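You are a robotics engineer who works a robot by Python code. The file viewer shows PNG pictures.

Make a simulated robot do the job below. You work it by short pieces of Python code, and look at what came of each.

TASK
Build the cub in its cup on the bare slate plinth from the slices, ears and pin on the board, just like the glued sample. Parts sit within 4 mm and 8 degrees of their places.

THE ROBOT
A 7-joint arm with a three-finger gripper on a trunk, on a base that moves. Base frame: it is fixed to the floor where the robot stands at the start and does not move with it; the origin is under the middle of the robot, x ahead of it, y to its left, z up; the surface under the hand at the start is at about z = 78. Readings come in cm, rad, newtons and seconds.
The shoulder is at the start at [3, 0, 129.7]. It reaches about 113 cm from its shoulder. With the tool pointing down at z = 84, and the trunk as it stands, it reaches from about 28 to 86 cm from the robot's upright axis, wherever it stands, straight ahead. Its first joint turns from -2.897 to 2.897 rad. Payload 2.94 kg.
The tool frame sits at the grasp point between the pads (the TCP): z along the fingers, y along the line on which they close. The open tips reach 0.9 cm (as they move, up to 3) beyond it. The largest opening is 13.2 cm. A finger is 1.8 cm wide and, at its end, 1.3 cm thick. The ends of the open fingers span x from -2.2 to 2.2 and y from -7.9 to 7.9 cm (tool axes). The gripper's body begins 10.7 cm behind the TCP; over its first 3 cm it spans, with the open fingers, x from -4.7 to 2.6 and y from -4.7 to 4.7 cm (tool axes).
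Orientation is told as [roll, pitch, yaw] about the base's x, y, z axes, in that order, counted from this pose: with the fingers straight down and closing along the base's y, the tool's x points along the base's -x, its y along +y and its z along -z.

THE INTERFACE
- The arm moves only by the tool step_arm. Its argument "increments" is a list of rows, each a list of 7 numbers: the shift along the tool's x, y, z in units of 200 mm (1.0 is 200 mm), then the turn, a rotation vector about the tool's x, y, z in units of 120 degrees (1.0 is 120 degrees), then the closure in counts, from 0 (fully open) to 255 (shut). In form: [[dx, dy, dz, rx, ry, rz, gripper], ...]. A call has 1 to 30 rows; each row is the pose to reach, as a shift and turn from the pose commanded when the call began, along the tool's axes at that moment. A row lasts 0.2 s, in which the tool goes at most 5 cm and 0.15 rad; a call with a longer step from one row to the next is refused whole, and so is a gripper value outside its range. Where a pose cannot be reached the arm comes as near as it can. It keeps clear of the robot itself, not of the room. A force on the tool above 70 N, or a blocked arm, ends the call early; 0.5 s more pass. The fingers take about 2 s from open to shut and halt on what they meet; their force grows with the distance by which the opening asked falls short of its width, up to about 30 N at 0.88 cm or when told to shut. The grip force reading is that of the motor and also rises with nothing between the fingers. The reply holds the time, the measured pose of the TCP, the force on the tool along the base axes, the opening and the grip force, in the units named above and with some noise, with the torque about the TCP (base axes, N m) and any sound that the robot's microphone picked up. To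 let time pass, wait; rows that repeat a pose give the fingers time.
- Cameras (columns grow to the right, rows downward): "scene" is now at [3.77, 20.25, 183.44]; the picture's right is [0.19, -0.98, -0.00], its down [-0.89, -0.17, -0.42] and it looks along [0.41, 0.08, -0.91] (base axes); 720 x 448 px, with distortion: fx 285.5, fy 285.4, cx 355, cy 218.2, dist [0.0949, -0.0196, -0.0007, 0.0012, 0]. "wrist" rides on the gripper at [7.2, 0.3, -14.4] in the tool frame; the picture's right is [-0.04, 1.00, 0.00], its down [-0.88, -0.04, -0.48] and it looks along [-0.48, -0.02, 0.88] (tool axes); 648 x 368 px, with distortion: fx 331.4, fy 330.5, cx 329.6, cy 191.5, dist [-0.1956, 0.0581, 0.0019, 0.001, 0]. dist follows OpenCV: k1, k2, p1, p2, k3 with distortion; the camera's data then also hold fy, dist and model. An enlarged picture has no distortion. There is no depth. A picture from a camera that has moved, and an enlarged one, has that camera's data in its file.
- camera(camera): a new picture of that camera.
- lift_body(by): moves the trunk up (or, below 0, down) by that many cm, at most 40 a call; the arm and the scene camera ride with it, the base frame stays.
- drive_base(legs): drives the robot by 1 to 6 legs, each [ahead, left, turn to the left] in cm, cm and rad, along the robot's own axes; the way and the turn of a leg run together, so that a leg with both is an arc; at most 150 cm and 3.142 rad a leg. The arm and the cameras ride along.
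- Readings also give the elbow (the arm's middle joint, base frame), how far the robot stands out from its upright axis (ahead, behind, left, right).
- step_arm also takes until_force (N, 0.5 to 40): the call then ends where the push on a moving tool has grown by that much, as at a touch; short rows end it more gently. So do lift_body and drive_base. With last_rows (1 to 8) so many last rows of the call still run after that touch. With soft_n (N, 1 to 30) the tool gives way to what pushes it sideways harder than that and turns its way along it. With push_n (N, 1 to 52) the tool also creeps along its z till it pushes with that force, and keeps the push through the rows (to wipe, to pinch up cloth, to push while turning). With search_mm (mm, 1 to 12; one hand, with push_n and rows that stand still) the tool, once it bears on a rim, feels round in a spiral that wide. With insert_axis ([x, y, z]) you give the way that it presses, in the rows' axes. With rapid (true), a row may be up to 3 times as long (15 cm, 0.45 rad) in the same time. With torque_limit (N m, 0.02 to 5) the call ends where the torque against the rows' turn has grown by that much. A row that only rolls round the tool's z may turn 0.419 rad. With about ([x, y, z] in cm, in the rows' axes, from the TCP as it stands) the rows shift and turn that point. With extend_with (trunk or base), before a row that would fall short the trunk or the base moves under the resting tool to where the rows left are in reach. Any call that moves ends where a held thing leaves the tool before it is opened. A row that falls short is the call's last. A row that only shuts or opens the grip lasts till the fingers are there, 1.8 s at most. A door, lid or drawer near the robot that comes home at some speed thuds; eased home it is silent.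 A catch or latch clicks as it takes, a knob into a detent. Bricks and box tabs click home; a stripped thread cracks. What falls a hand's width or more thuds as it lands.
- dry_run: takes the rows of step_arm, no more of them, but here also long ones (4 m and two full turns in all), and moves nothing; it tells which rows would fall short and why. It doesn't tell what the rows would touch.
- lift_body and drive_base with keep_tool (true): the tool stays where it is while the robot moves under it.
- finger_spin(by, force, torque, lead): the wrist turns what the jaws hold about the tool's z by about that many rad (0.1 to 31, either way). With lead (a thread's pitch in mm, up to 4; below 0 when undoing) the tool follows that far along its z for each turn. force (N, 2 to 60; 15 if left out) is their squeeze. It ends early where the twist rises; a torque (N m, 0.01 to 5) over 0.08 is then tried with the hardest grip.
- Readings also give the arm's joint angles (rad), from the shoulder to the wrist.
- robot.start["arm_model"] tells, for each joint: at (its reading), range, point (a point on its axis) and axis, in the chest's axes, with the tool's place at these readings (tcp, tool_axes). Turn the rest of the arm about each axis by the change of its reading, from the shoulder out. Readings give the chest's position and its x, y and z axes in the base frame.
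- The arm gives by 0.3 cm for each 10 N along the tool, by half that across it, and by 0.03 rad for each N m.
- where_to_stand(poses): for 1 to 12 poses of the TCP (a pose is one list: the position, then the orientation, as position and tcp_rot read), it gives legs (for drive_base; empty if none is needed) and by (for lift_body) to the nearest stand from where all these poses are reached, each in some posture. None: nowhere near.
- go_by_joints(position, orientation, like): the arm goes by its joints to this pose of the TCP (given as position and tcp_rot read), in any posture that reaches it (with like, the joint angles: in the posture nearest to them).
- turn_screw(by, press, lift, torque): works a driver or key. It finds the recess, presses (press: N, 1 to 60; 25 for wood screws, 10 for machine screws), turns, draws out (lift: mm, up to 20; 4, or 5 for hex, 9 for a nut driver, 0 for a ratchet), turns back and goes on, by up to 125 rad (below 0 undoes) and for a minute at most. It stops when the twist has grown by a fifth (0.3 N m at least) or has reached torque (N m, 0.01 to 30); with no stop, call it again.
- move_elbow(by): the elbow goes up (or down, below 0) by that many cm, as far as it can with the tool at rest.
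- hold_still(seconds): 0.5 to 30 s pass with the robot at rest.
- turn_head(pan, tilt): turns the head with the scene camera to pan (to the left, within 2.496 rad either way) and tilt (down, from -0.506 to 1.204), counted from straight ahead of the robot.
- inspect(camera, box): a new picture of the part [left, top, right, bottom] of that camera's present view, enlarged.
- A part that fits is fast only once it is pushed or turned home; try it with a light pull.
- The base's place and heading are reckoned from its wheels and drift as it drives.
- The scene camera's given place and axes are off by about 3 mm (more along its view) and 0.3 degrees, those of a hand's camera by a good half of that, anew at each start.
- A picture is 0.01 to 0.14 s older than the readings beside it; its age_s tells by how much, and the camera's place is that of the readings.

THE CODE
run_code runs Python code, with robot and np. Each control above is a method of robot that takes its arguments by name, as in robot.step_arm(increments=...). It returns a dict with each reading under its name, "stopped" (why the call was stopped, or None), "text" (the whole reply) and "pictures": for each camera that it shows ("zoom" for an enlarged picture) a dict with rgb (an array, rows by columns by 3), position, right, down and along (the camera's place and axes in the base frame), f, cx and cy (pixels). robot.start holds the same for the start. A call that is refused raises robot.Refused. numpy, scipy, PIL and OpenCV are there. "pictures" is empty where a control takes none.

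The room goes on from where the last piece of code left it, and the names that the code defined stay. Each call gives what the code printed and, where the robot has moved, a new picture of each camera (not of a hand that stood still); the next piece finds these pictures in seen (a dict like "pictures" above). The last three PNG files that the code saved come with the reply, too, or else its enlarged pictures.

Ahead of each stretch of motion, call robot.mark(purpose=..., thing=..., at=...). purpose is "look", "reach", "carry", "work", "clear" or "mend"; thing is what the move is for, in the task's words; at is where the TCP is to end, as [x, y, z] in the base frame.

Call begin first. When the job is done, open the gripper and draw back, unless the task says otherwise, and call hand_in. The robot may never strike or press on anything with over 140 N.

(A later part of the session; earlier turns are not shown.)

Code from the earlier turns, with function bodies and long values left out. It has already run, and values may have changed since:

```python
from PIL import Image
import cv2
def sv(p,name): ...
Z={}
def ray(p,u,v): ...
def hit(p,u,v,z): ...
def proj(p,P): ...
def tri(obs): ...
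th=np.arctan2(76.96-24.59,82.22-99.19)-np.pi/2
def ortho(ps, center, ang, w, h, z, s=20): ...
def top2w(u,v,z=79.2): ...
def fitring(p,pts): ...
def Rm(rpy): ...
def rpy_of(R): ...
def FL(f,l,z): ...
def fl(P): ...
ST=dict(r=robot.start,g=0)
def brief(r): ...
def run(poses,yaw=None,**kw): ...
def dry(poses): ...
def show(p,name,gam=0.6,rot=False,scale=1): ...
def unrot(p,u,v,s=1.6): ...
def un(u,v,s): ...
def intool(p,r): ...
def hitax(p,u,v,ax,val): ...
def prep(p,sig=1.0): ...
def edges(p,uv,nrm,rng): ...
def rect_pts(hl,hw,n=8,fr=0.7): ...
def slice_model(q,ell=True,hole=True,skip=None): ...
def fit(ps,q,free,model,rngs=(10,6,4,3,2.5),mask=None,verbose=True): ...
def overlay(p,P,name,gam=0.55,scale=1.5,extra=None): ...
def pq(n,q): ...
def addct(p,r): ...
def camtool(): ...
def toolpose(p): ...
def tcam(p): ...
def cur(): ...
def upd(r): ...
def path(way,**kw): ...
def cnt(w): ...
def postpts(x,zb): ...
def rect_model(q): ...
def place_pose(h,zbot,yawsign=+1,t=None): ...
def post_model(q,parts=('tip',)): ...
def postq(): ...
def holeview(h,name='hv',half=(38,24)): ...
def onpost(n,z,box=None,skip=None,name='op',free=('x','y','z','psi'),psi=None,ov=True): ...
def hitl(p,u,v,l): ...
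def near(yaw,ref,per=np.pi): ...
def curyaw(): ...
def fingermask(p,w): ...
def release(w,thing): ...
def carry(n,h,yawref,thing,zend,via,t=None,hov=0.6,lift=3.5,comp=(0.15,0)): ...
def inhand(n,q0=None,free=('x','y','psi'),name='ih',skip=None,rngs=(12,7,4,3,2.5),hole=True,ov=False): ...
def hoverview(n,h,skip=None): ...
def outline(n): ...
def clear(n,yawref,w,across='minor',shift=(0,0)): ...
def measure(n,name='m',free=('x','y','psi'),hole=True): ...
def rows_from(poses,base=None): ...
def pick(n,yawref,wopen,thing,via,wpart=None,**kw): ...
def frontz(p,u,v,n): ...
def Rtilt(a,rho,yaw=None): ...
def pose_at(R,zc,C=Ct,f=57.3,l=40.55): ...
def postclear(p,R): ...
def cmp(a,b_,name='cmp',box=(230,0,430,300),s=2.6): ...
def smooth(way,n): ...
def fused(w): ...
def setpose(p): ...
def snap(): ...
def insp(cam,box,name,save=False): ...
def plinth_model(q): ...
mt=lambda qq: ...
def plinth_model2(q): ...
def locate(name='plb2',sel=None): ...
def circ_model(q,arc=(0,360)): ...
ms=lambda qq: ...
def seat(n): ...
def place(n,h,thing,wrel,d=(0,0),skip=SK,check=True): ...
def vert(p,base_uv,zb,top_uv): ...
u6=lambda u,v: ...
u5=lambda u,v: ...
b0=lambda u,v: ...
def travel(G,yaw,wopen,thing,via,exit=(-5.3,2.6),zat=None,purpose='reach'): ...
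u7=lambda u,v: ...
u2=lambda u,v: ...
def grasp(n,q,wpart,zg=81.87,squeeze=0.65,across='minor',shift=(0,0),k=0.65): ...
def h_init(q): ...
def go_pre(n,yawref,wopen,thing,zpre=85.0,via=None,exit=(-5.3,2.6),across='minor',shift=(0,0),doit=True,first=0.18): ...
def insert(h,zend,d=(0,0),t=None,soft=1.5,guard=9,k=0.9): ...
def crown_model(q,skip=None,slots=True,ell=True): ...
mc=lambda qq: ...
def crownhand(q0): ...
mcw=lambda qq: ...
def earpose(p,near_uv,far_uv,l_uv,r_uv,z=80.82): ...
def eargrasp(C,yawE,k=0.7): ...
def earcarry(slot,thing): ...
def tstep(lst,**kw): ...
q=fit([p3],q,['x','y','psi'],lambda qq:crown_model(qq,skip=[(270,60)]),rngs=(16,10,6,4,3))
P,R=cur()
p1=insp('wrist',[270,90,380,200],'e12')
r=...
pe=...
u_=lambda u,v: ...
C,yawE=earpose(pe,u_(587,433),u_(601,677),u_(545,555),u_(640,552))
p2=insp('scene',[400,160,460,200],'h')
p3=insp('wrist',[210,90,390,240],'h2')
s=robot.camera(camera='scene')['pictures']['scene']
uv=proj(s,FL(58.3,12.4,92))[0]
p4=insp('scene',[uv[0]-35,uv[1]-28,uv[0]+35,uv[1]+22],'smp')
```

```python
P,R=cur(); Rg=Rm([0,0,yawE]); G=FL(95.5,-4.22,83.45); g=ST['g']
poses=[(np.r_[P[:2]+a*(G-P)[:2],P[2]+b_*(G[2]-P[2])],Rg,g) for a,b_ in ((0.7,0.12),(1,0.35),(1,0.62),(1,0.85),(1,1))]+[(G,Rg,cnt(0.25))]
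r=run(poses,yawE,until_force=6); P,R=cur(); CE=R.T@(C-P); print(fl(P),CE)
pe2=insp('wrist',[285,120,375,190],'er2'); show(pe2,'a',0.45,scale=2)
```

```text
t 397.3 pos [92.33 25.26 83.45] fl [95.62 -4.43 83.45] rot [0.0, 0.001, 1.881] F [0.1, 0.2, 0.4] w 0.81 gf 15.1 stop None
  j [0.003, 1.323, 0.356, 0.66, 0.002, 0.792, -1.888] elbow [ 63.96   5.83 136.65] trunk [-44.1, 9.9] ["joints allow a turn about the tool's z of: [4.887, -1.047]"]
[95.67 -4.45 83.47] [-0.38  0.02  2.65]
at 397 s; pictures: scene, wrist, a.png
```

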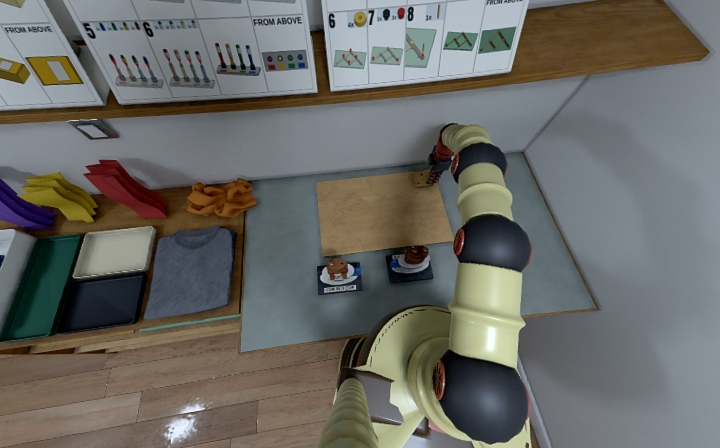

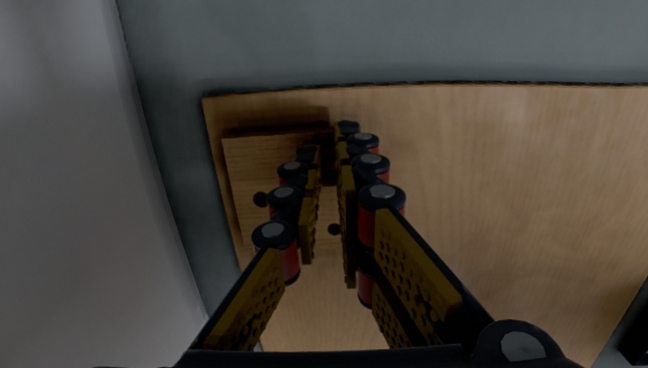

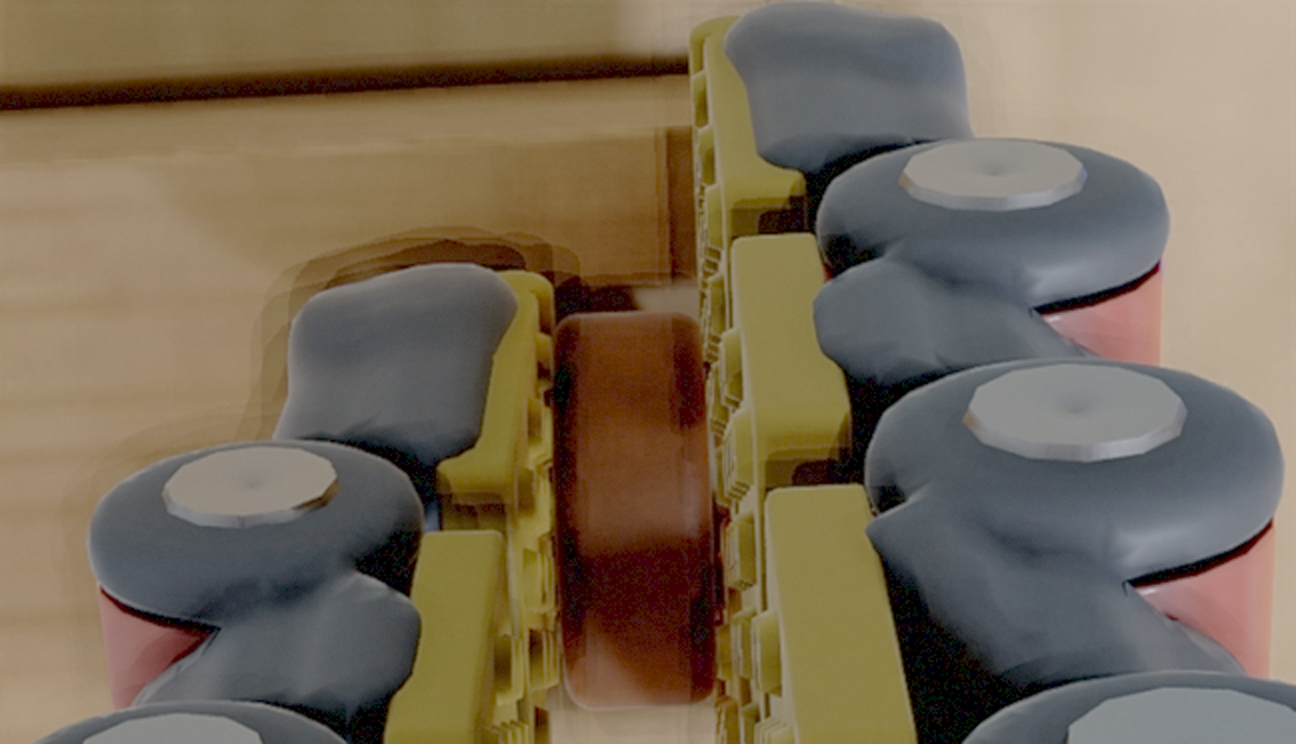

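```python
t=tcam(pe2)
o,dA=ray(t,*u_(628.5,312)); _,dB=ray(t,*u_(641,707)); dm=(dA+dB)/2; dm/=np.linalg.norm(dm)
for z in (2.45,2.65): print(o+dm*(z-o[2])/dm[2], hitax(t,*u_(628.5,312),2,z+0.3), hitax(t,*u_(641,707),2,z-0.4))
t0=tcam(Z['e4']); o0,dA0=ray(t0,*u_(620,229)); _,dB0=ray(t0,*u_(637,630)); dm0=(dA0+dB0)/2
for z in (2.45,2.65): print('left',o0+dm0*(z-o0[2])/dm0[2], hitax(t0,*u_(620,229),2,z+0.3), hitax(t0,*u_(637,630),2,z-0.4))
CE=np.array([-0.36,-0.04,2.6])
r=earcarry(np.array([57.35,38.77,98.83]),'right ear')
P,R=cur()
p1=insp('wrist',[300,125,360,165],'f1'); show(p1,'a',0.45,scale=2)
p3=insp('wrist',[270,110,390,220],'f2'); 
overlay(p3,crown_model(q)[0],'c',0.6,2)
```

```text
[-0.25 -0.07  2.45] [ 0.75 -0.06  2.75] [-1.22 -0.08  2.05]
[-0.34 -0.08  2.65] [ 0.68 -0.07  2.95] [-1.33 -0.09  2.25]
left [ 0.21 -0.09  2.45] [ 1.21 -0.09  2.75] [-0.76 -0.08  2.05]
left [ 0.12 -0.09  2.65] [ 1.14 -0.09  2.95] [-0.86 -0.09  2.25]
t 402.1 pos [ 42.57  54.07 104.34] fl [ 57.16  38.31 104.34] rot [-0.005, 0.0, 1.864] F [-0.1, 0.3, -0.2] w 0.81 gf 14.2 stop None
  j [-0.815, 0.094, 0.85, 1.906, -0.017, 0.284, -1.035] elbow [ 42.37  30.56 169.69] trunk [-44.1, 9.9] ["joints allow a turn about the tool's z of: [4.014, -1.92]"]
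err [-0.13 -0.1  -0.34]
at 402 s; pictures: scene, wrist, a.png, c.png
```

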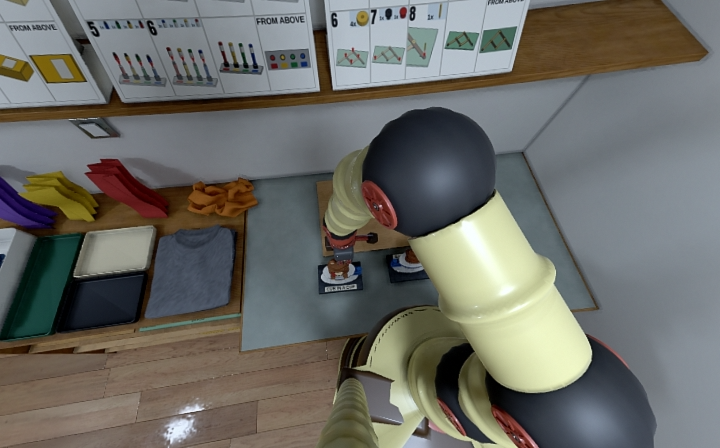

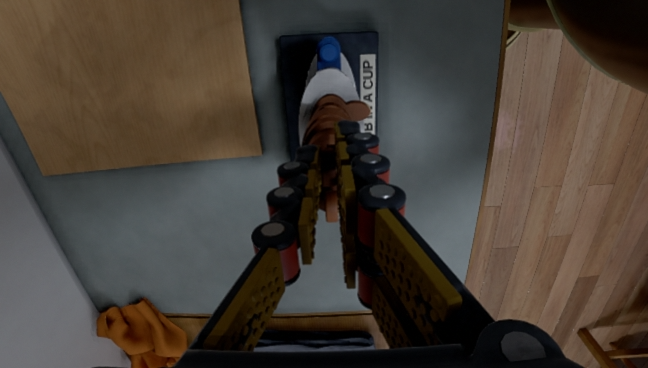

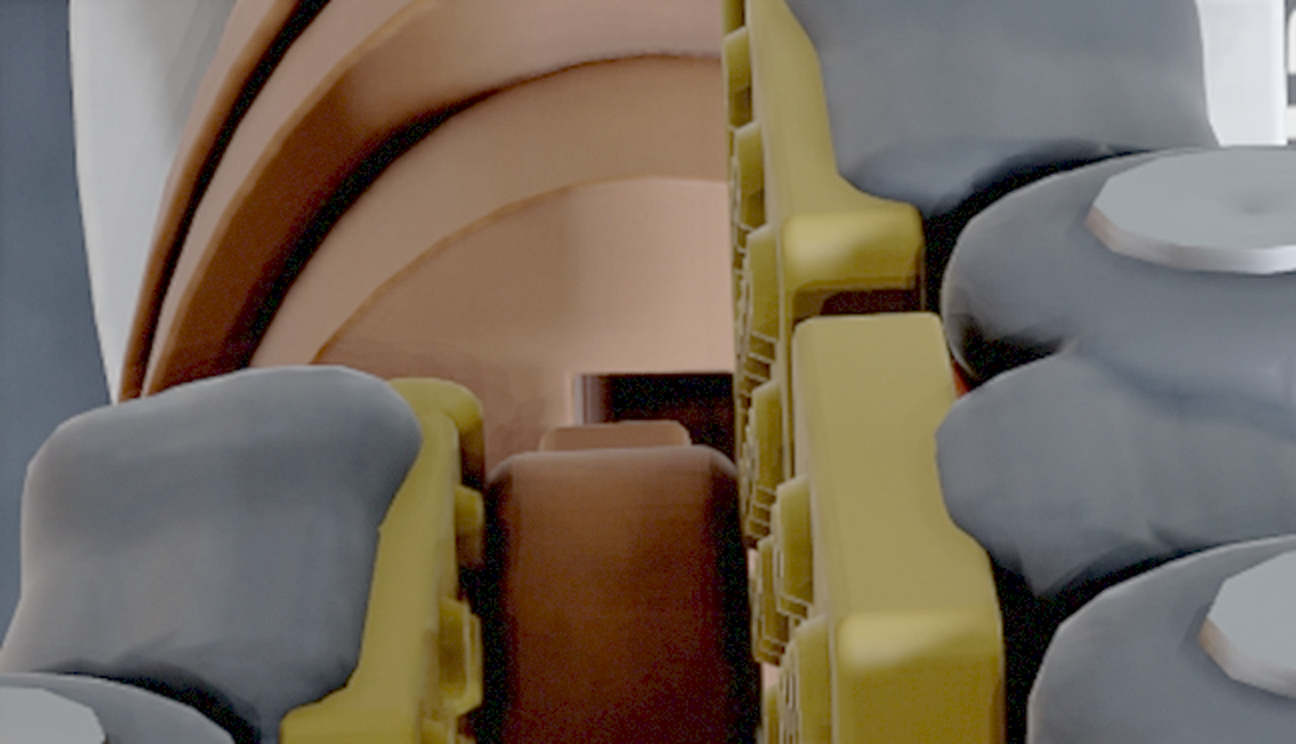

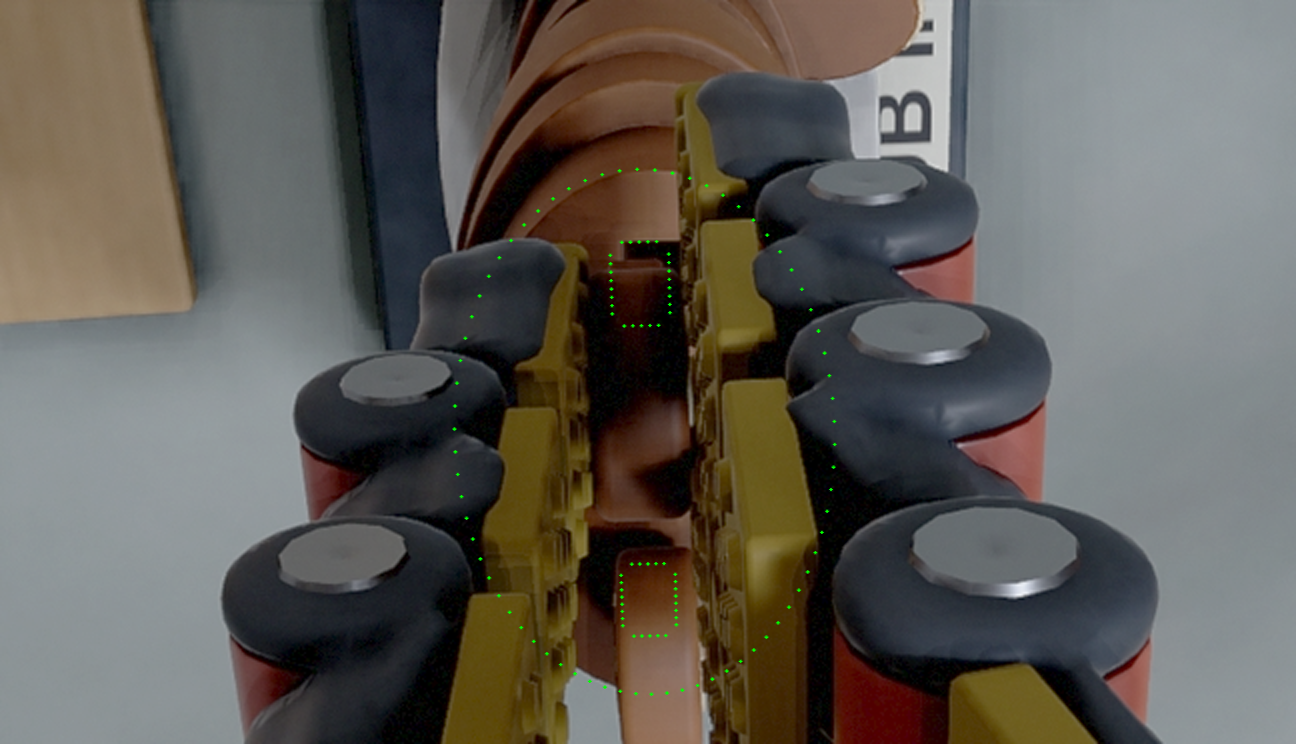

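```python
t=tcam(Z['f1']); P,R=cur(); zc=P[2]-98.83; print(zc)
A=hitax(t,*u_(572,374),2,zc); print('slot corner',A,'centre',A+[-0.43,0.285,0])
for z in (4.55,4.65,4.75):
    A=hitax(t,*u_(541,424),2,z);B=hitax(t,*u_(690,421),2,z); print(z,A,B,(A+B)/2-[0.4,0,0])
# same measure for the left ear just before it went in
t0=tcam(Z['e7'])
for z in (4.55,4.65,4.75):
    A=hitax(t0,*u_(550,386),2,z);B=hitax(t0,*u_(697,383),2,z); print('left',z,A,B,(A+B)/2-[0.4,0,0])
A=hitax(t0,*u_(513,336),2,5.23);B=hitax(t0,*u_(682,332),2,5.23); print(A,B)
```

```text
5.526116098700911
slot corner [-0.03 -0.26  5.53] centre [-0.46  0.03  5.53]
4.55 [ 0.16 -0.34  4.55] [0.15 0.15 4.55] [-0.25 -0.09  4.55]
4.65 [ 0.12 -0.34  4.65] [0.11 0.15 4.65] [-0.29 -0.09  4.65]
4.75 [ 0.08 -0.35  4.75] [0.07 0.15 4.75] [-0.32 -0.1   4.75]
left 4.55 [ 0.61 -0.29  4.55] [0.6  0.19 4.55] [ 0.21 -0.05  4.55]
left 4.65 [ 0.58 -0.29  4.65] [0.56 0.19 4.65] [ 0.17 -0.05  4.65]
left 4.75 [ 0.54 -0.3   4.75] [0.53 0.19 4.75] [ 0.13 -0.05  4.75]
[ 0.55 -0.43  5.23] [0.54 0.14 5.23]
at 402 s; pictures: none, as the robot has not moved
```

```python
P0,R0_=cur()
r=tstep([(-0.08,0.11,0.25),(-0.11,0.15,0.6)],until_force=3)
P,R=cur(); print(fl(P),R0_.T@(P-P0))
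p1=insp('wrist',[300,125,360,165],'f3'); show(p1,'a',0.45,scale=2)
```

```text
t 402.9 pos [ 42.36  54.11 103.77] fl [ 56.98  38.42 103.77] rot [-0.005, 0.0, 1.864] F [-0.3, 0.2, 0.7] w 0.81 gf 14.7 stop None
  j [-0.82, 0.105, 0.857, 1.901, -0.016, 0.271, -1.033] elbow [ 42.88  30.64 169.52] trunk [-44.1, 9.9] ["joints allow a turn about the tool's z of: [4.014, -1.92]"]
[ 56.99  38.43 103.74] [-0.12  0.22  0.61]
at 403 s; pictures: scene, wrist, a.png
```

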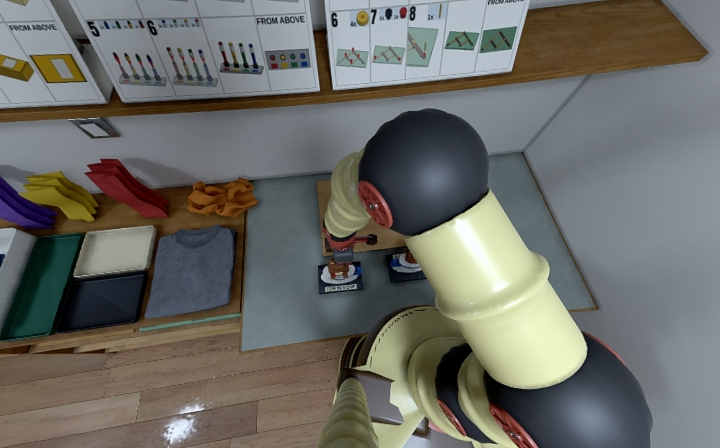

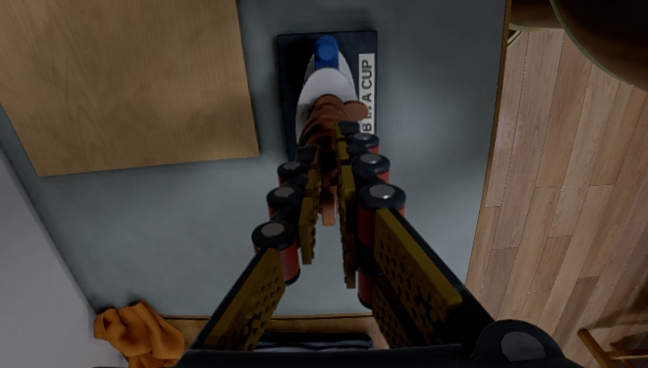

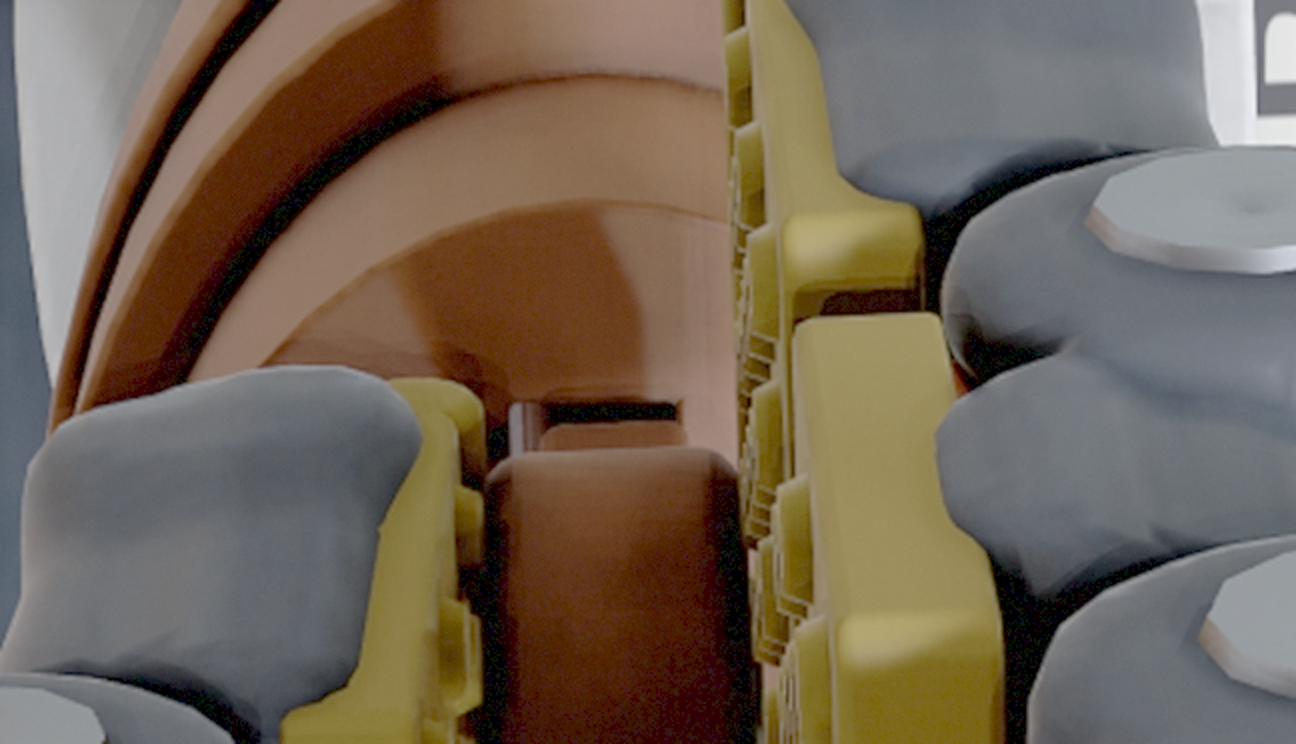

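```python
t=tcam(Z['f3']); P,R=cur(); zc=P[2]-98.83
A=hitax(t,*u_(509,403),2,zc);B=hitax(t,*u_(681,400),2,zc); S=(A+B)/2-[0.43,0,0]; print(zc,S)
dx=float(np.clip(S[0]+0.30,-0.1,0.1)); dy=float(np.clip(S[1]+0.095,-0.1,0.1)); print(dx,dy)
P0,R0_=cur()
robot.mark(purpose='work',thing='right ear',at=[float(P0[0]),float(P0[1]),102.3])
r=tstep([(dx,dy,0.08),(dx,dy,0.25),(dx,dy,0.45),(dx,dy,0.65),(dx,dy,0.88),(dx,dy,1.1),(dx,dy,1.32),(dx,dy,1.55),(dx,dy,1.75),(dx,dy,1.9)],until_force=6,soft_n=1)
P,R=cur(); print(fl(P),R0_.T@(P-P0), r['wrist_torque'])
p1=insp('wrist',[300,125,360,165],'f4'); show(p1,'a',0.45,scale=2)
p3=insp('wrist',[270,110,390,240],'f5'); show(p3,'c',0.5,scale=2)
```

```text
4.9109182284844195 [-0.34 -0.17  4.91]
-0.037173820427042537 -0.07126982723327083
t 405.3 pos [ 42.48  54.22 102.34] fl [ 57.13  38.48 102.34] rot [-0.005, 0.0, 1.864] F [-0.6, 0.3, -0.6] w 0.81 gf 14.7 stop stopped in row 10: the force on the tool changed by as much as was asked; the commanded pose now lies on the row's line, as far along as the tool got
  j [-0.819, 0.133, 0.873, 1.881, -0.016, 0.246, -1.033] elbow [ 43.77  31.28 168.09] trunk [-44.1, 9.9] ["joints allow a turn about the tool's z of: [4.014, -1.92]", "stopped in row 10: the force on the tool changed by as much as was asked; the commanded pose now lies on the row's line, as far along as the tool got"]
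[ 57.1   38.49 102.37] [-0.06 -0.1   1.37] [0.03, 0.01, -0.02]
at 405 s; pictures: scene, wrist, a.png, c.png
```

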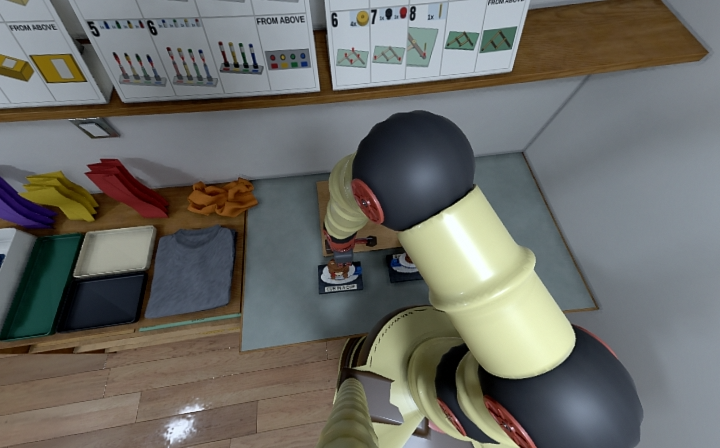

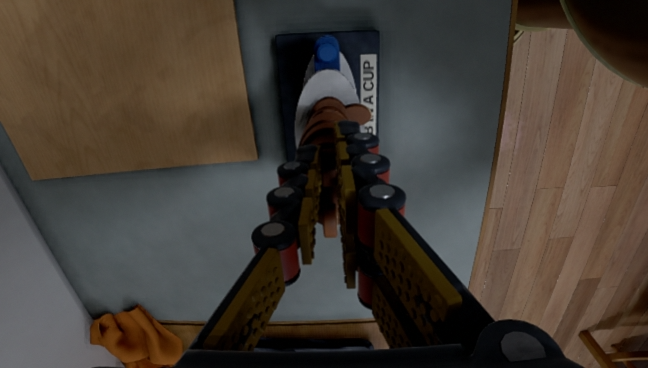

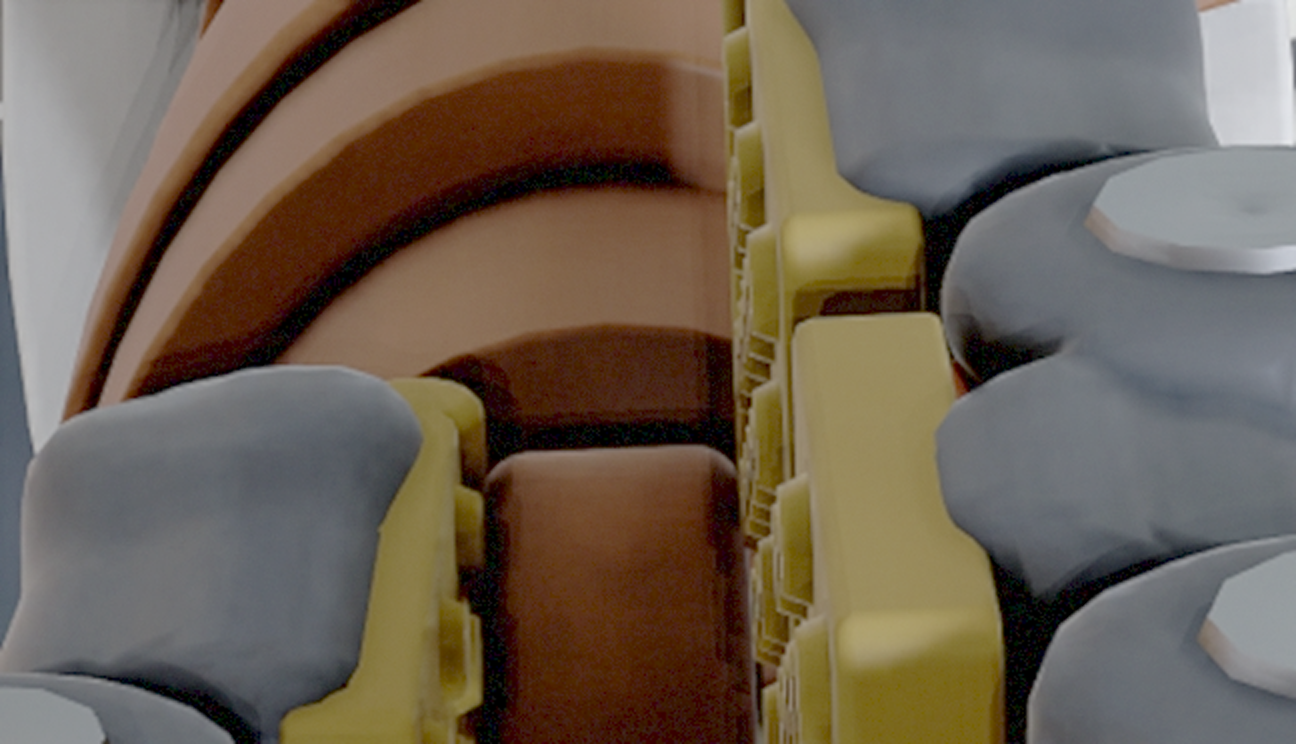

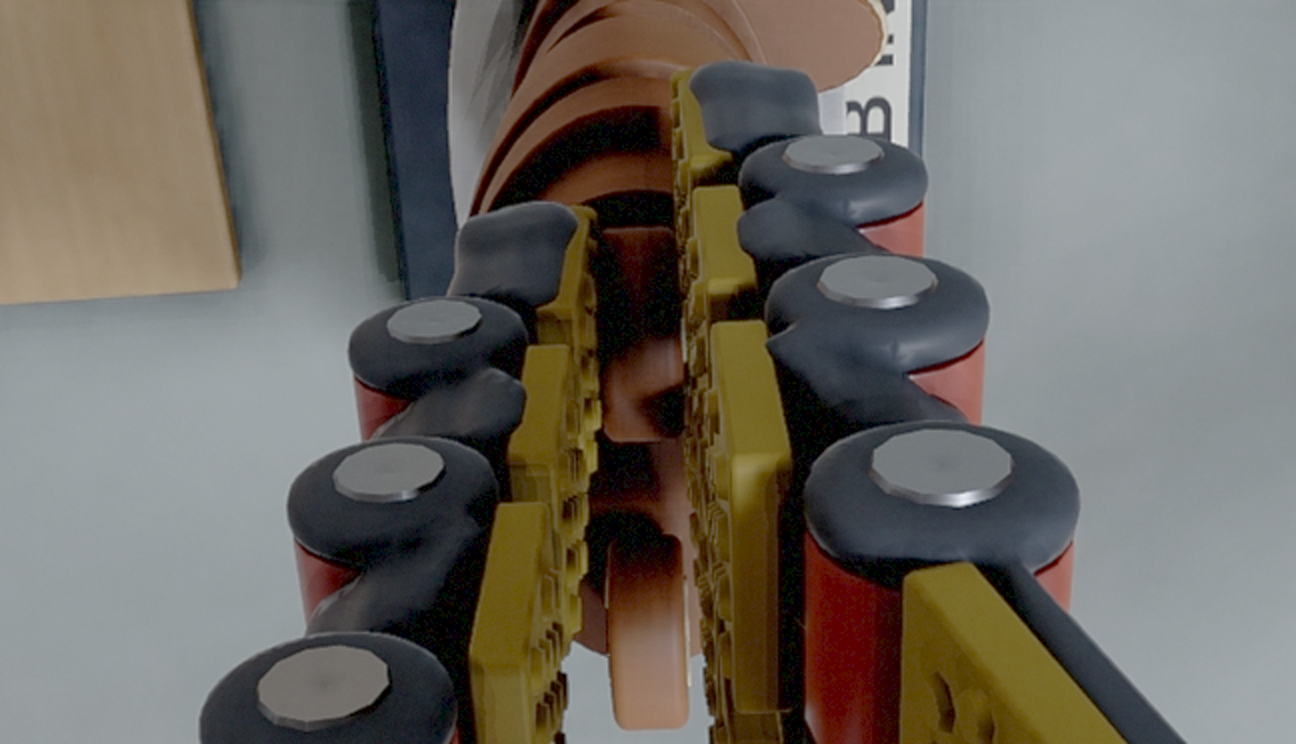

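```python
P,R=cur(); y0=curyaw(); G=FL(58,26,113)
robot.mark(purpose='clear',thing='right ear',at=[float(x) for x in G])
r=upd(robot.step_arm(increments=[[0,0,0,0,0,0,int(cnt(2.6))]])); ST['g']=int(cnt(2.6)); brief(r)
P,R=cur(); g=ST['g']
way=[(P+[0,0,2.5],[0,0,y0],g),(P+FL(0,-0.6,5),[0,0,y0],g),(FL(57.6,33,111),[0,0,y0],cnt(8)),(G,[0,0,y0],0)]
poses,yw=path(way); d=robot.dry_run(increments=rows_from(poses)); print(len(poses),d['text'])
if 'every row is in reach' in d['text']:
    r=run(poses,yw)
    s=robot.camera(camera='scene')['pictures']['scene']
    uv=proj(s,FL(57.4,40.6,90))[0]
    p2=insp('scene',[uv[0]-35,uv[1]-28,uv[0]+35,uv[1]+25],'fin'); show(p2,'b',0.6,scale=2)
    w=setpose(robot.camera(camera='wrist')['pictures']['wrist']); uv=proj(w,np.array([FL(57.3,40.6,101),FL(57.3,32,80)])); print(uv)
    c=uv.mean(0); hh=abs(uv[0,1]-uv[1,1])/2+25
    p3=insp('wrist',[c[0]-hh*1.3,c[1]-hh,c[0]+hh*1.3,c[1]+hh],'finw'); show(p3,'a',0.55,rot=True,scale=2)
```

```text
t 406.4 pos [ 42.43  54.29 102.4 ] fl [ 57.1   38.57 102.4 ] rot [-0.003, 0.0, 1.864] F [-0.6, -0.4, 0.6] w 2.65 gf 0.0 stop None
  j [-0.82, 0.134, 0.873, 1.881, -0.016, 0.246, -1.033] elbow [ 44.02  31.51 168.38] trunk [-44.1, 9.9] ['mean force: [0.22, 0.35, 0.63]', "joints allow a turn about the tool's z of: [4.014, -1.92]"]
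7 every row is in reach
t 408.6 pos [ 47.06  42.69 113.  ] fl [ 57.93  26.1  113.  ] rot [-0.005, -0.002, 1.862] F [-0.7, -0.1, -0.2] w 13.18 gf 0.0 stop None
  j [-0.492, -0.12, 0.752, 2.072, -0.002, 0.431, -1.374] elbow [ 36.14  22.09 175.44] trunk [-44.1, 9.9] ["joints allow a turn about the tool's z of: [4.363, -1.571]"]
[[345.39 256.52]
 [337.54 117.23]]
at 409 s; pictures: scene, wrist, b.png, a.png
```

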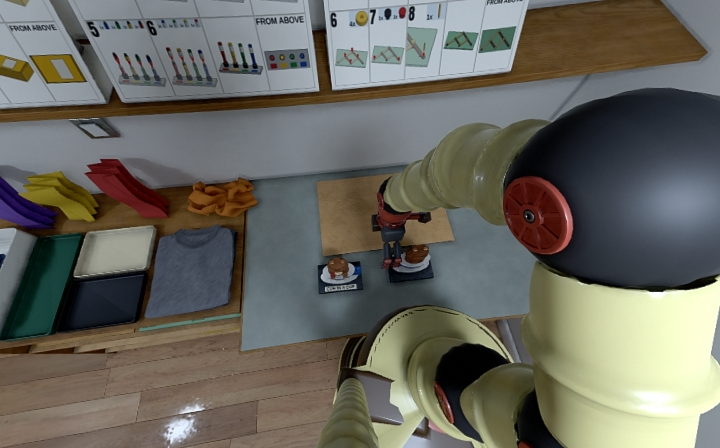

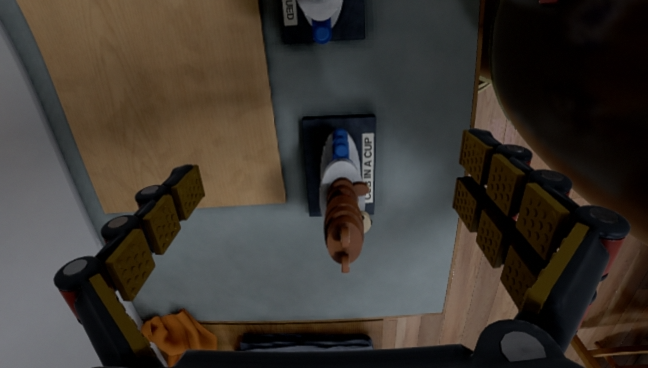

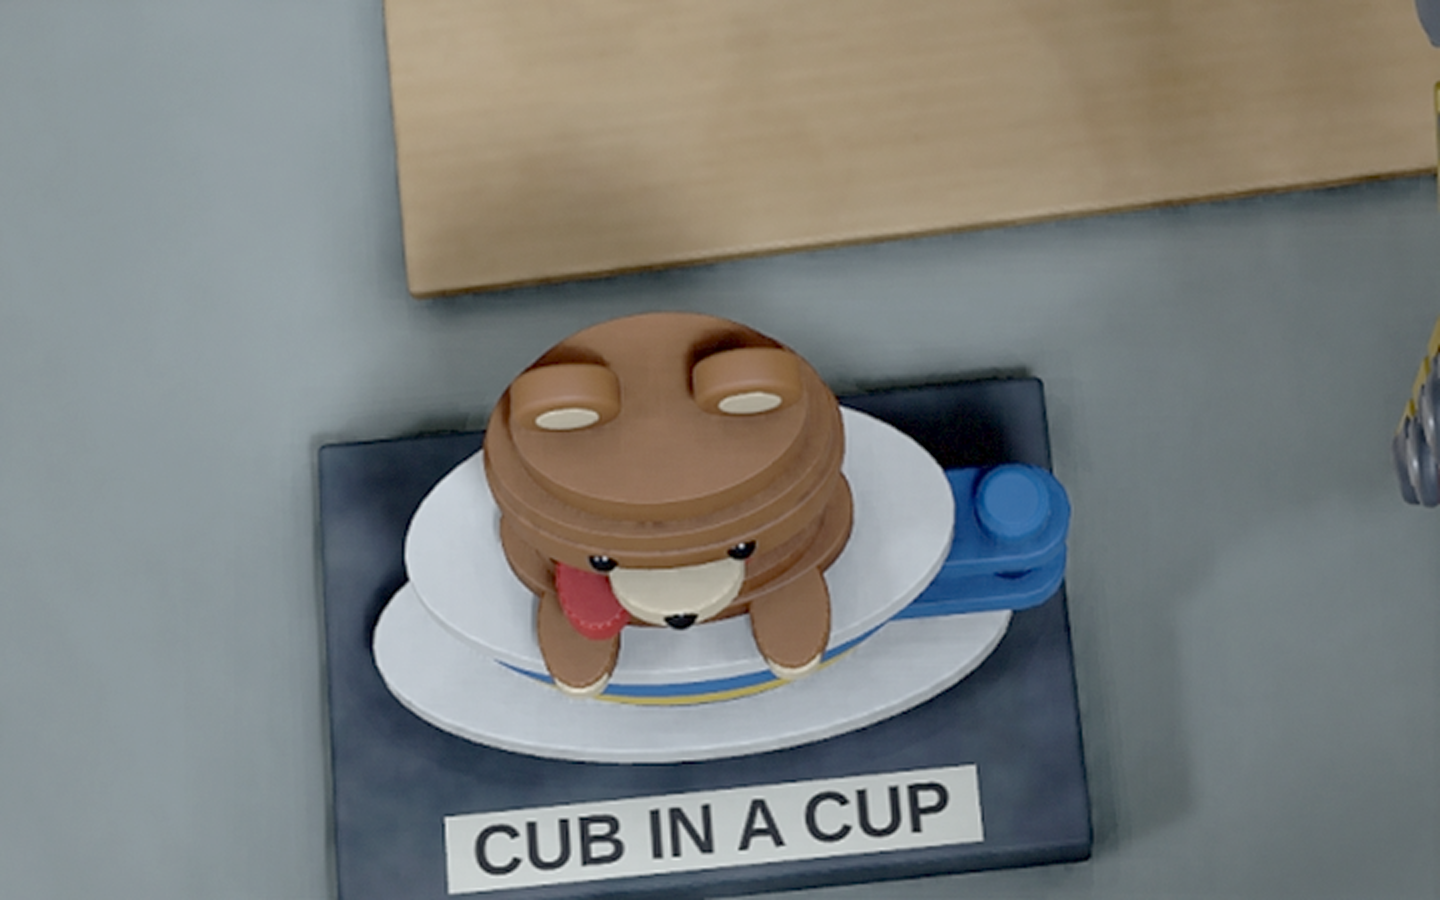

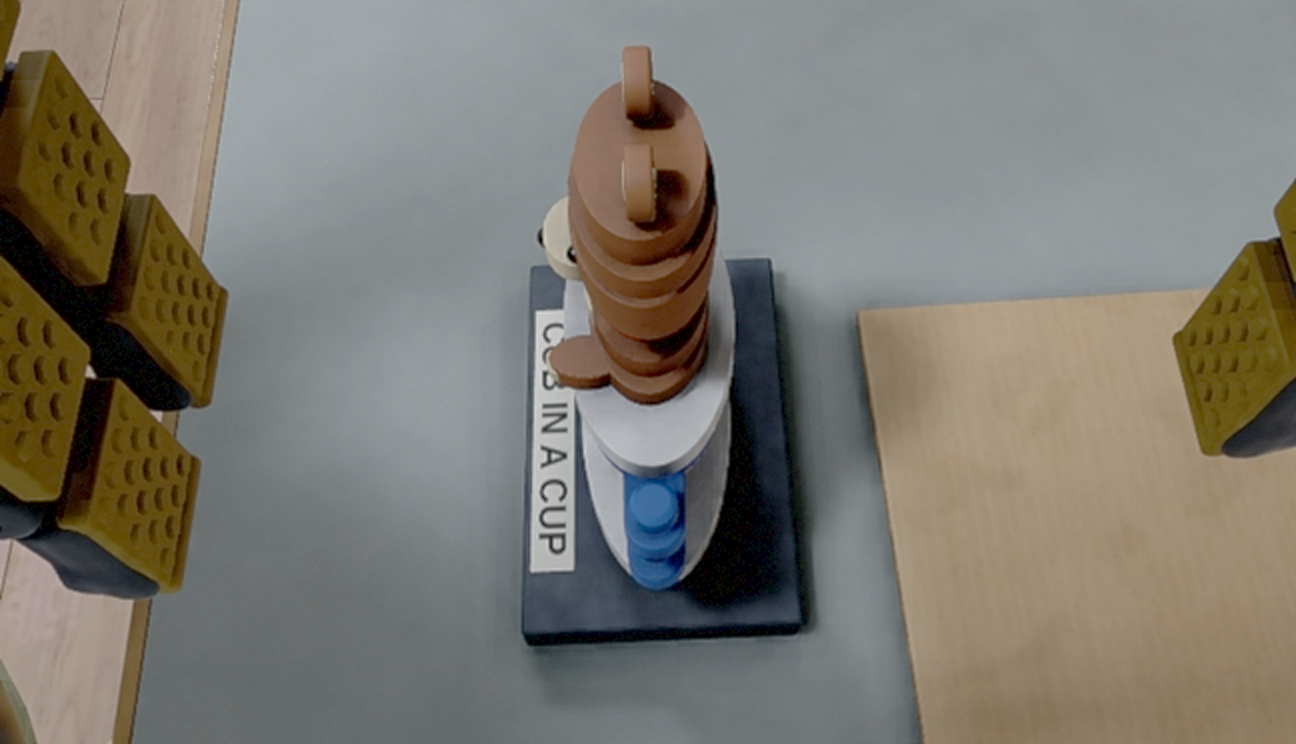

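```python
pa=insp('wrist',[310,120,372,182],'pinA'); pb=insp('wrist',[292,0,354,62],'pinB')
s=robot.camera(camera='scene')['pictures']['scene']
def g_(p,gam=0.5): return (255*(p['rgb']/255.)**gam).astype(np.uint8)
A=np.hstack([g_(pa),g_(pb)]); Image.fromarray(A).save('a.png'); print(A.shape,pa['rgb'].shape)
uv=proj(s,FL(58.3,12.4,92))[0]
p4=insp('scene',[uv[0]-35,uv[1]-28,uv[0]+35,uv[1]+25],'smp2'); show(p4,'b',0.55,scale=2)
p5=insp('scene',[305,160,470,300],'all'); show(p5,'c',0.6,scale=2)
```

```text
(372, 1296, 3) (372, 648, 3)
at 409 s; pictures: a.png, b.png, c.png
```

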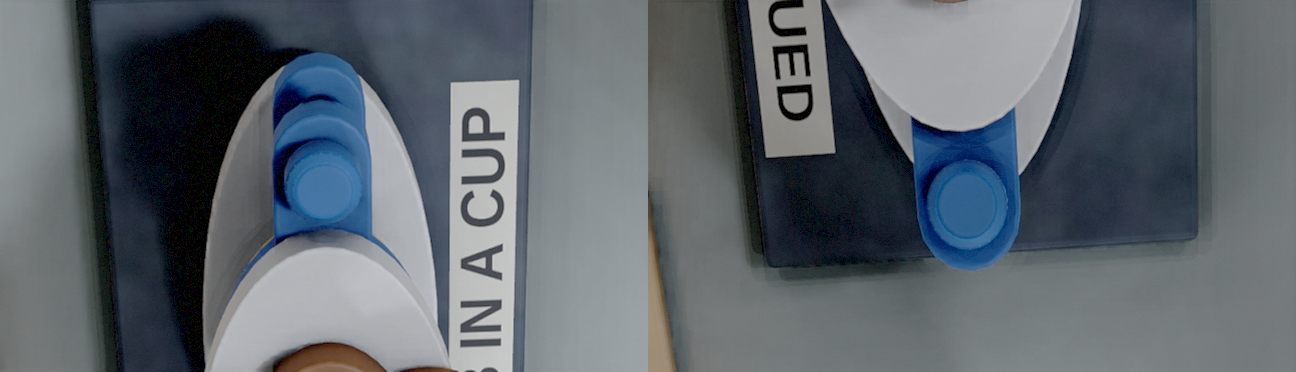

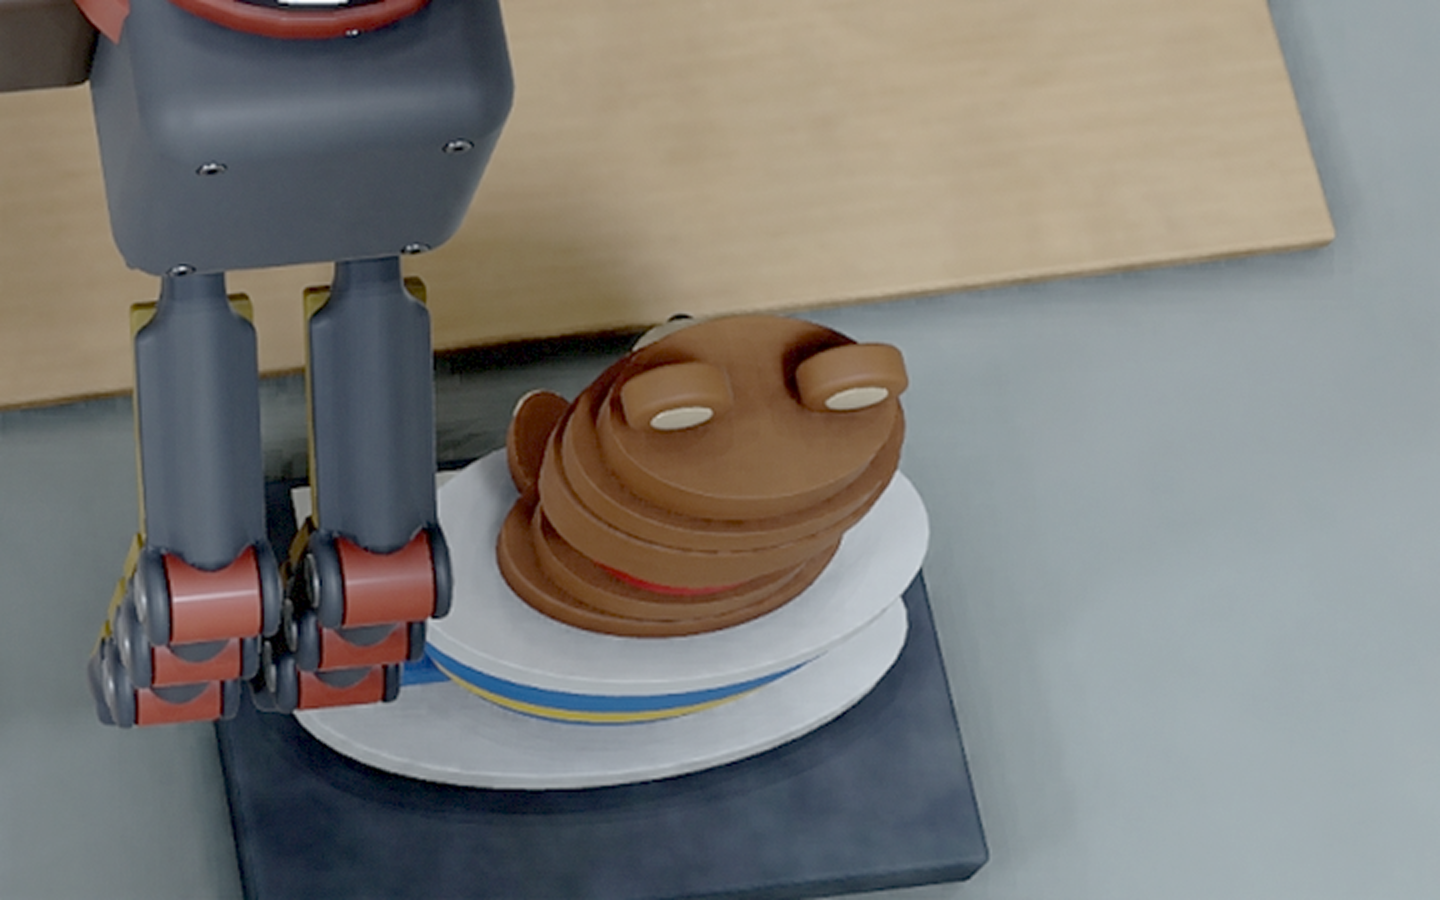

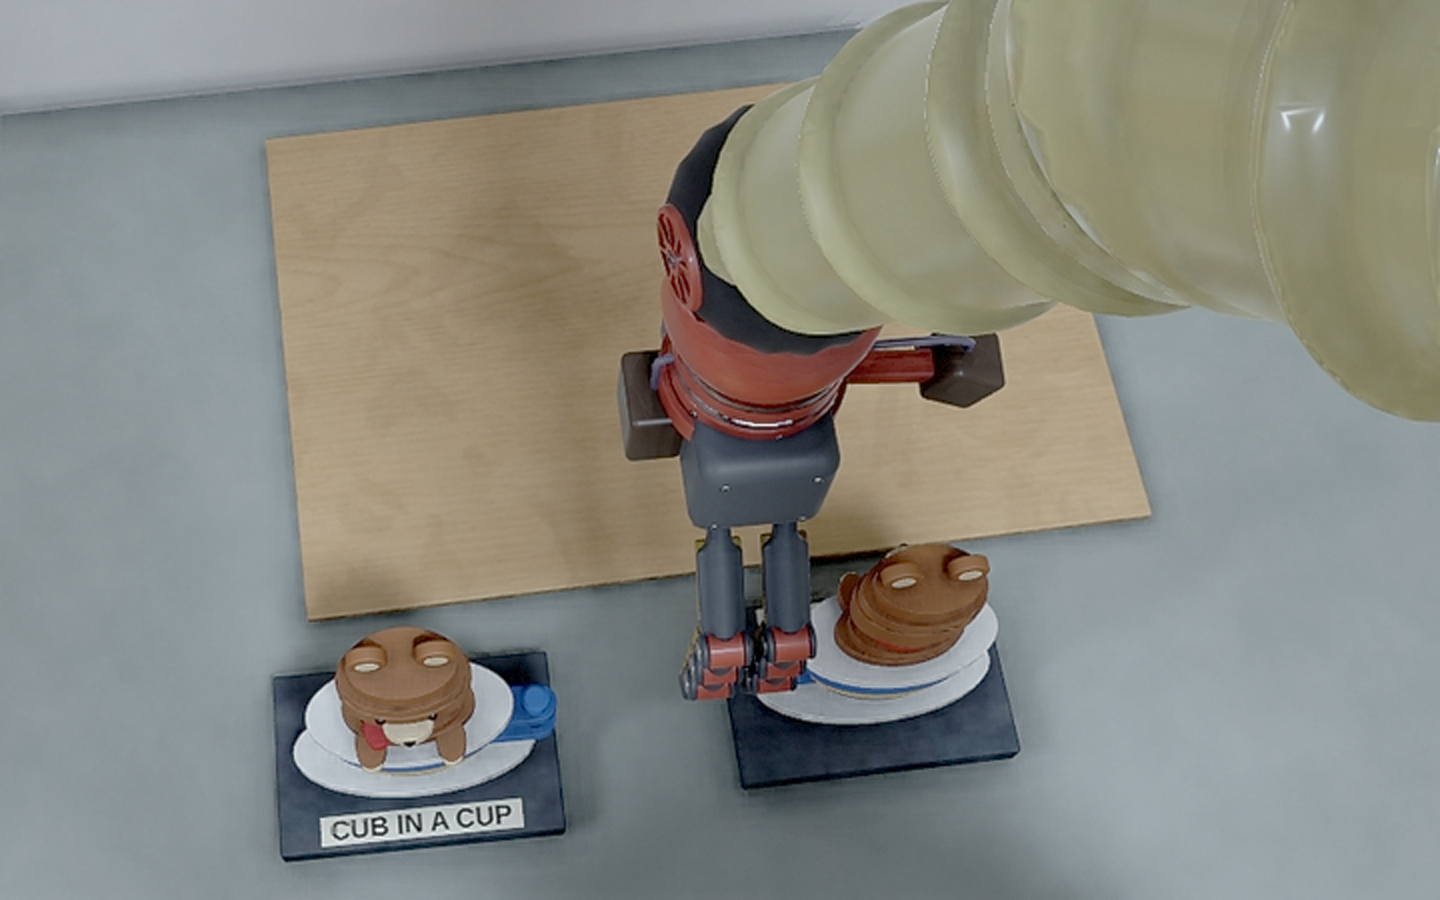

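```python
def tri2(obs):
    A=np.zeros((3,3));b=np.zeros(3);L=[]
    for p,u,v in obs:
        o,d=ray(p,u,v); d=d/np.linalg.norm(d); M=np.eye(3)-np.outer(d,d); A+=M; b+=M@o; L.append((o,M))
    X=np.linalg.solve(A,b); return fl(X),[round(float(np.linalg.norm(M@(X-o))),2) for o,M in L]
print('my pin top',tri2([(Z['pinA'],324,191),(Z['fin'],*u_(1012,499))]))
print('sample pin top',tri2([(Z['pinB'],320,201),(Z['smp'],*u_(305,616))]))
H,W=Z['finw']['rgb'].shape[:2]; ur=lambda u,v:(W-1-u_(u,v)[0],H-1-u_(u,v)[1])
print('my left ear centre',tri2([(Z['finw'],*ur(638,82)),(Z['fin'],*u_(565,398))]))
print('my right ear centre',tri2([(Z['finw'],*ur(640,183)),(Z['fin'],*u_(747,382))]))
for nm,uv in (('L',(675,396)),('R',(852,378))):
    print('sample ear',nm,[fl(hit(Z['smp2'],*u_(*uv),z)) for z in (99.9,)])
print('sample crown centre',fl(hit(Z['smp2'],*u_(748,407),98.83)),' mine',fl(hit(Z['fin'],*u_(659,407),98.83)))
for nm,uv in (('L',(565,398)),('R',(747,382))): print('my ear',nm,fl(hit(Z['fin'],*u_(*uv),99.9)))
```

```text
my pin top (array([56.97, 34.52, 87.17]), [0.15, 0.15])
sample pin top (array([58.64, 19.89, 85.16]), [0.11, 0.11])
my left ear centre (array([57.18, 43.47, 98.54]), [0.24, 0.24])
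my right ear centre (array([57.1 , 39.9 , 98.32]), [0.22, 0.22])
sample ear L [array([57.62, 15.28, 99.9 ])]
sample ear R [array([57.56, 11.73, 99.9 ])]
sample crown centre [57.55 13.6  98.83]  mine [56.45 41.57 98.83]
my ear L [56.54 43.33 99.9 ]
my ear R [56.42 39.81 99.9 ]
at 409 s; pictures: none, as the robot has not moved
```

```python
off=FL(57.33-56.45,40.53-41.57,0)
def sh(p): p=dict(p); p['position']=np.array(p['position'])+off; return p
print('my pin top',tri2([(Z['pinA'],324,191),(sh(Z['fin']),*u_(1012,499))]))
print('sample pin top',tri2([(Z['pinB'],320,201),(sh(Z['smp']),*u_(305,616))]))
print('my left ear centre',tri2([(Z['finw'],*ur(638,82)),(sh(Z['fin']),*u_(565,398))]))
print('my right ear centre',tri2([(Z['finw'],*ur(640,183)),(sh(Z['fin']),*u_(747,382))]))
# pin head vs. handle, wrist only
pa=insp('wrist',[325,133,357,165],'pinA2'); pb=insp('wrist',[307,14,339,46],'pinB2')
A=np.hstack([g_(pa,0.45)[:,100:550],g_(pb,0.45)[:,100:550]]); Image.fromarray(cv2.resize(A,None,fx=1.6,fy=1.6,interpolation=cv2.INTER_CUBIC)).save('a.png')
s=robot.camera(camera='scene')['pictures']['scene']; uv=proj(s,FL(56.5,34.5,87))[0]
p6=insp('scene',[uv[0]-14,uv[1]-10,uv[0]+14,uv[1]+10],'pinS'); show(p6,'b',0.5,scale=1.5)
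```

```text
my pin top (array([57.08, 33.55, 89.79]), [0.04, 0.04])
sample pin top (array([58.44, 19.7 , 89.47]), [0.0, 0.0])
my left ear centre (array([ 57.38,  42.28, 100.06]), [0.01, 0.01])
my right ear centre (array([ 57.28,  38.78, 100.01]), [0.01, 0.01])
at 409 s; pictures: a.png, b.png
```

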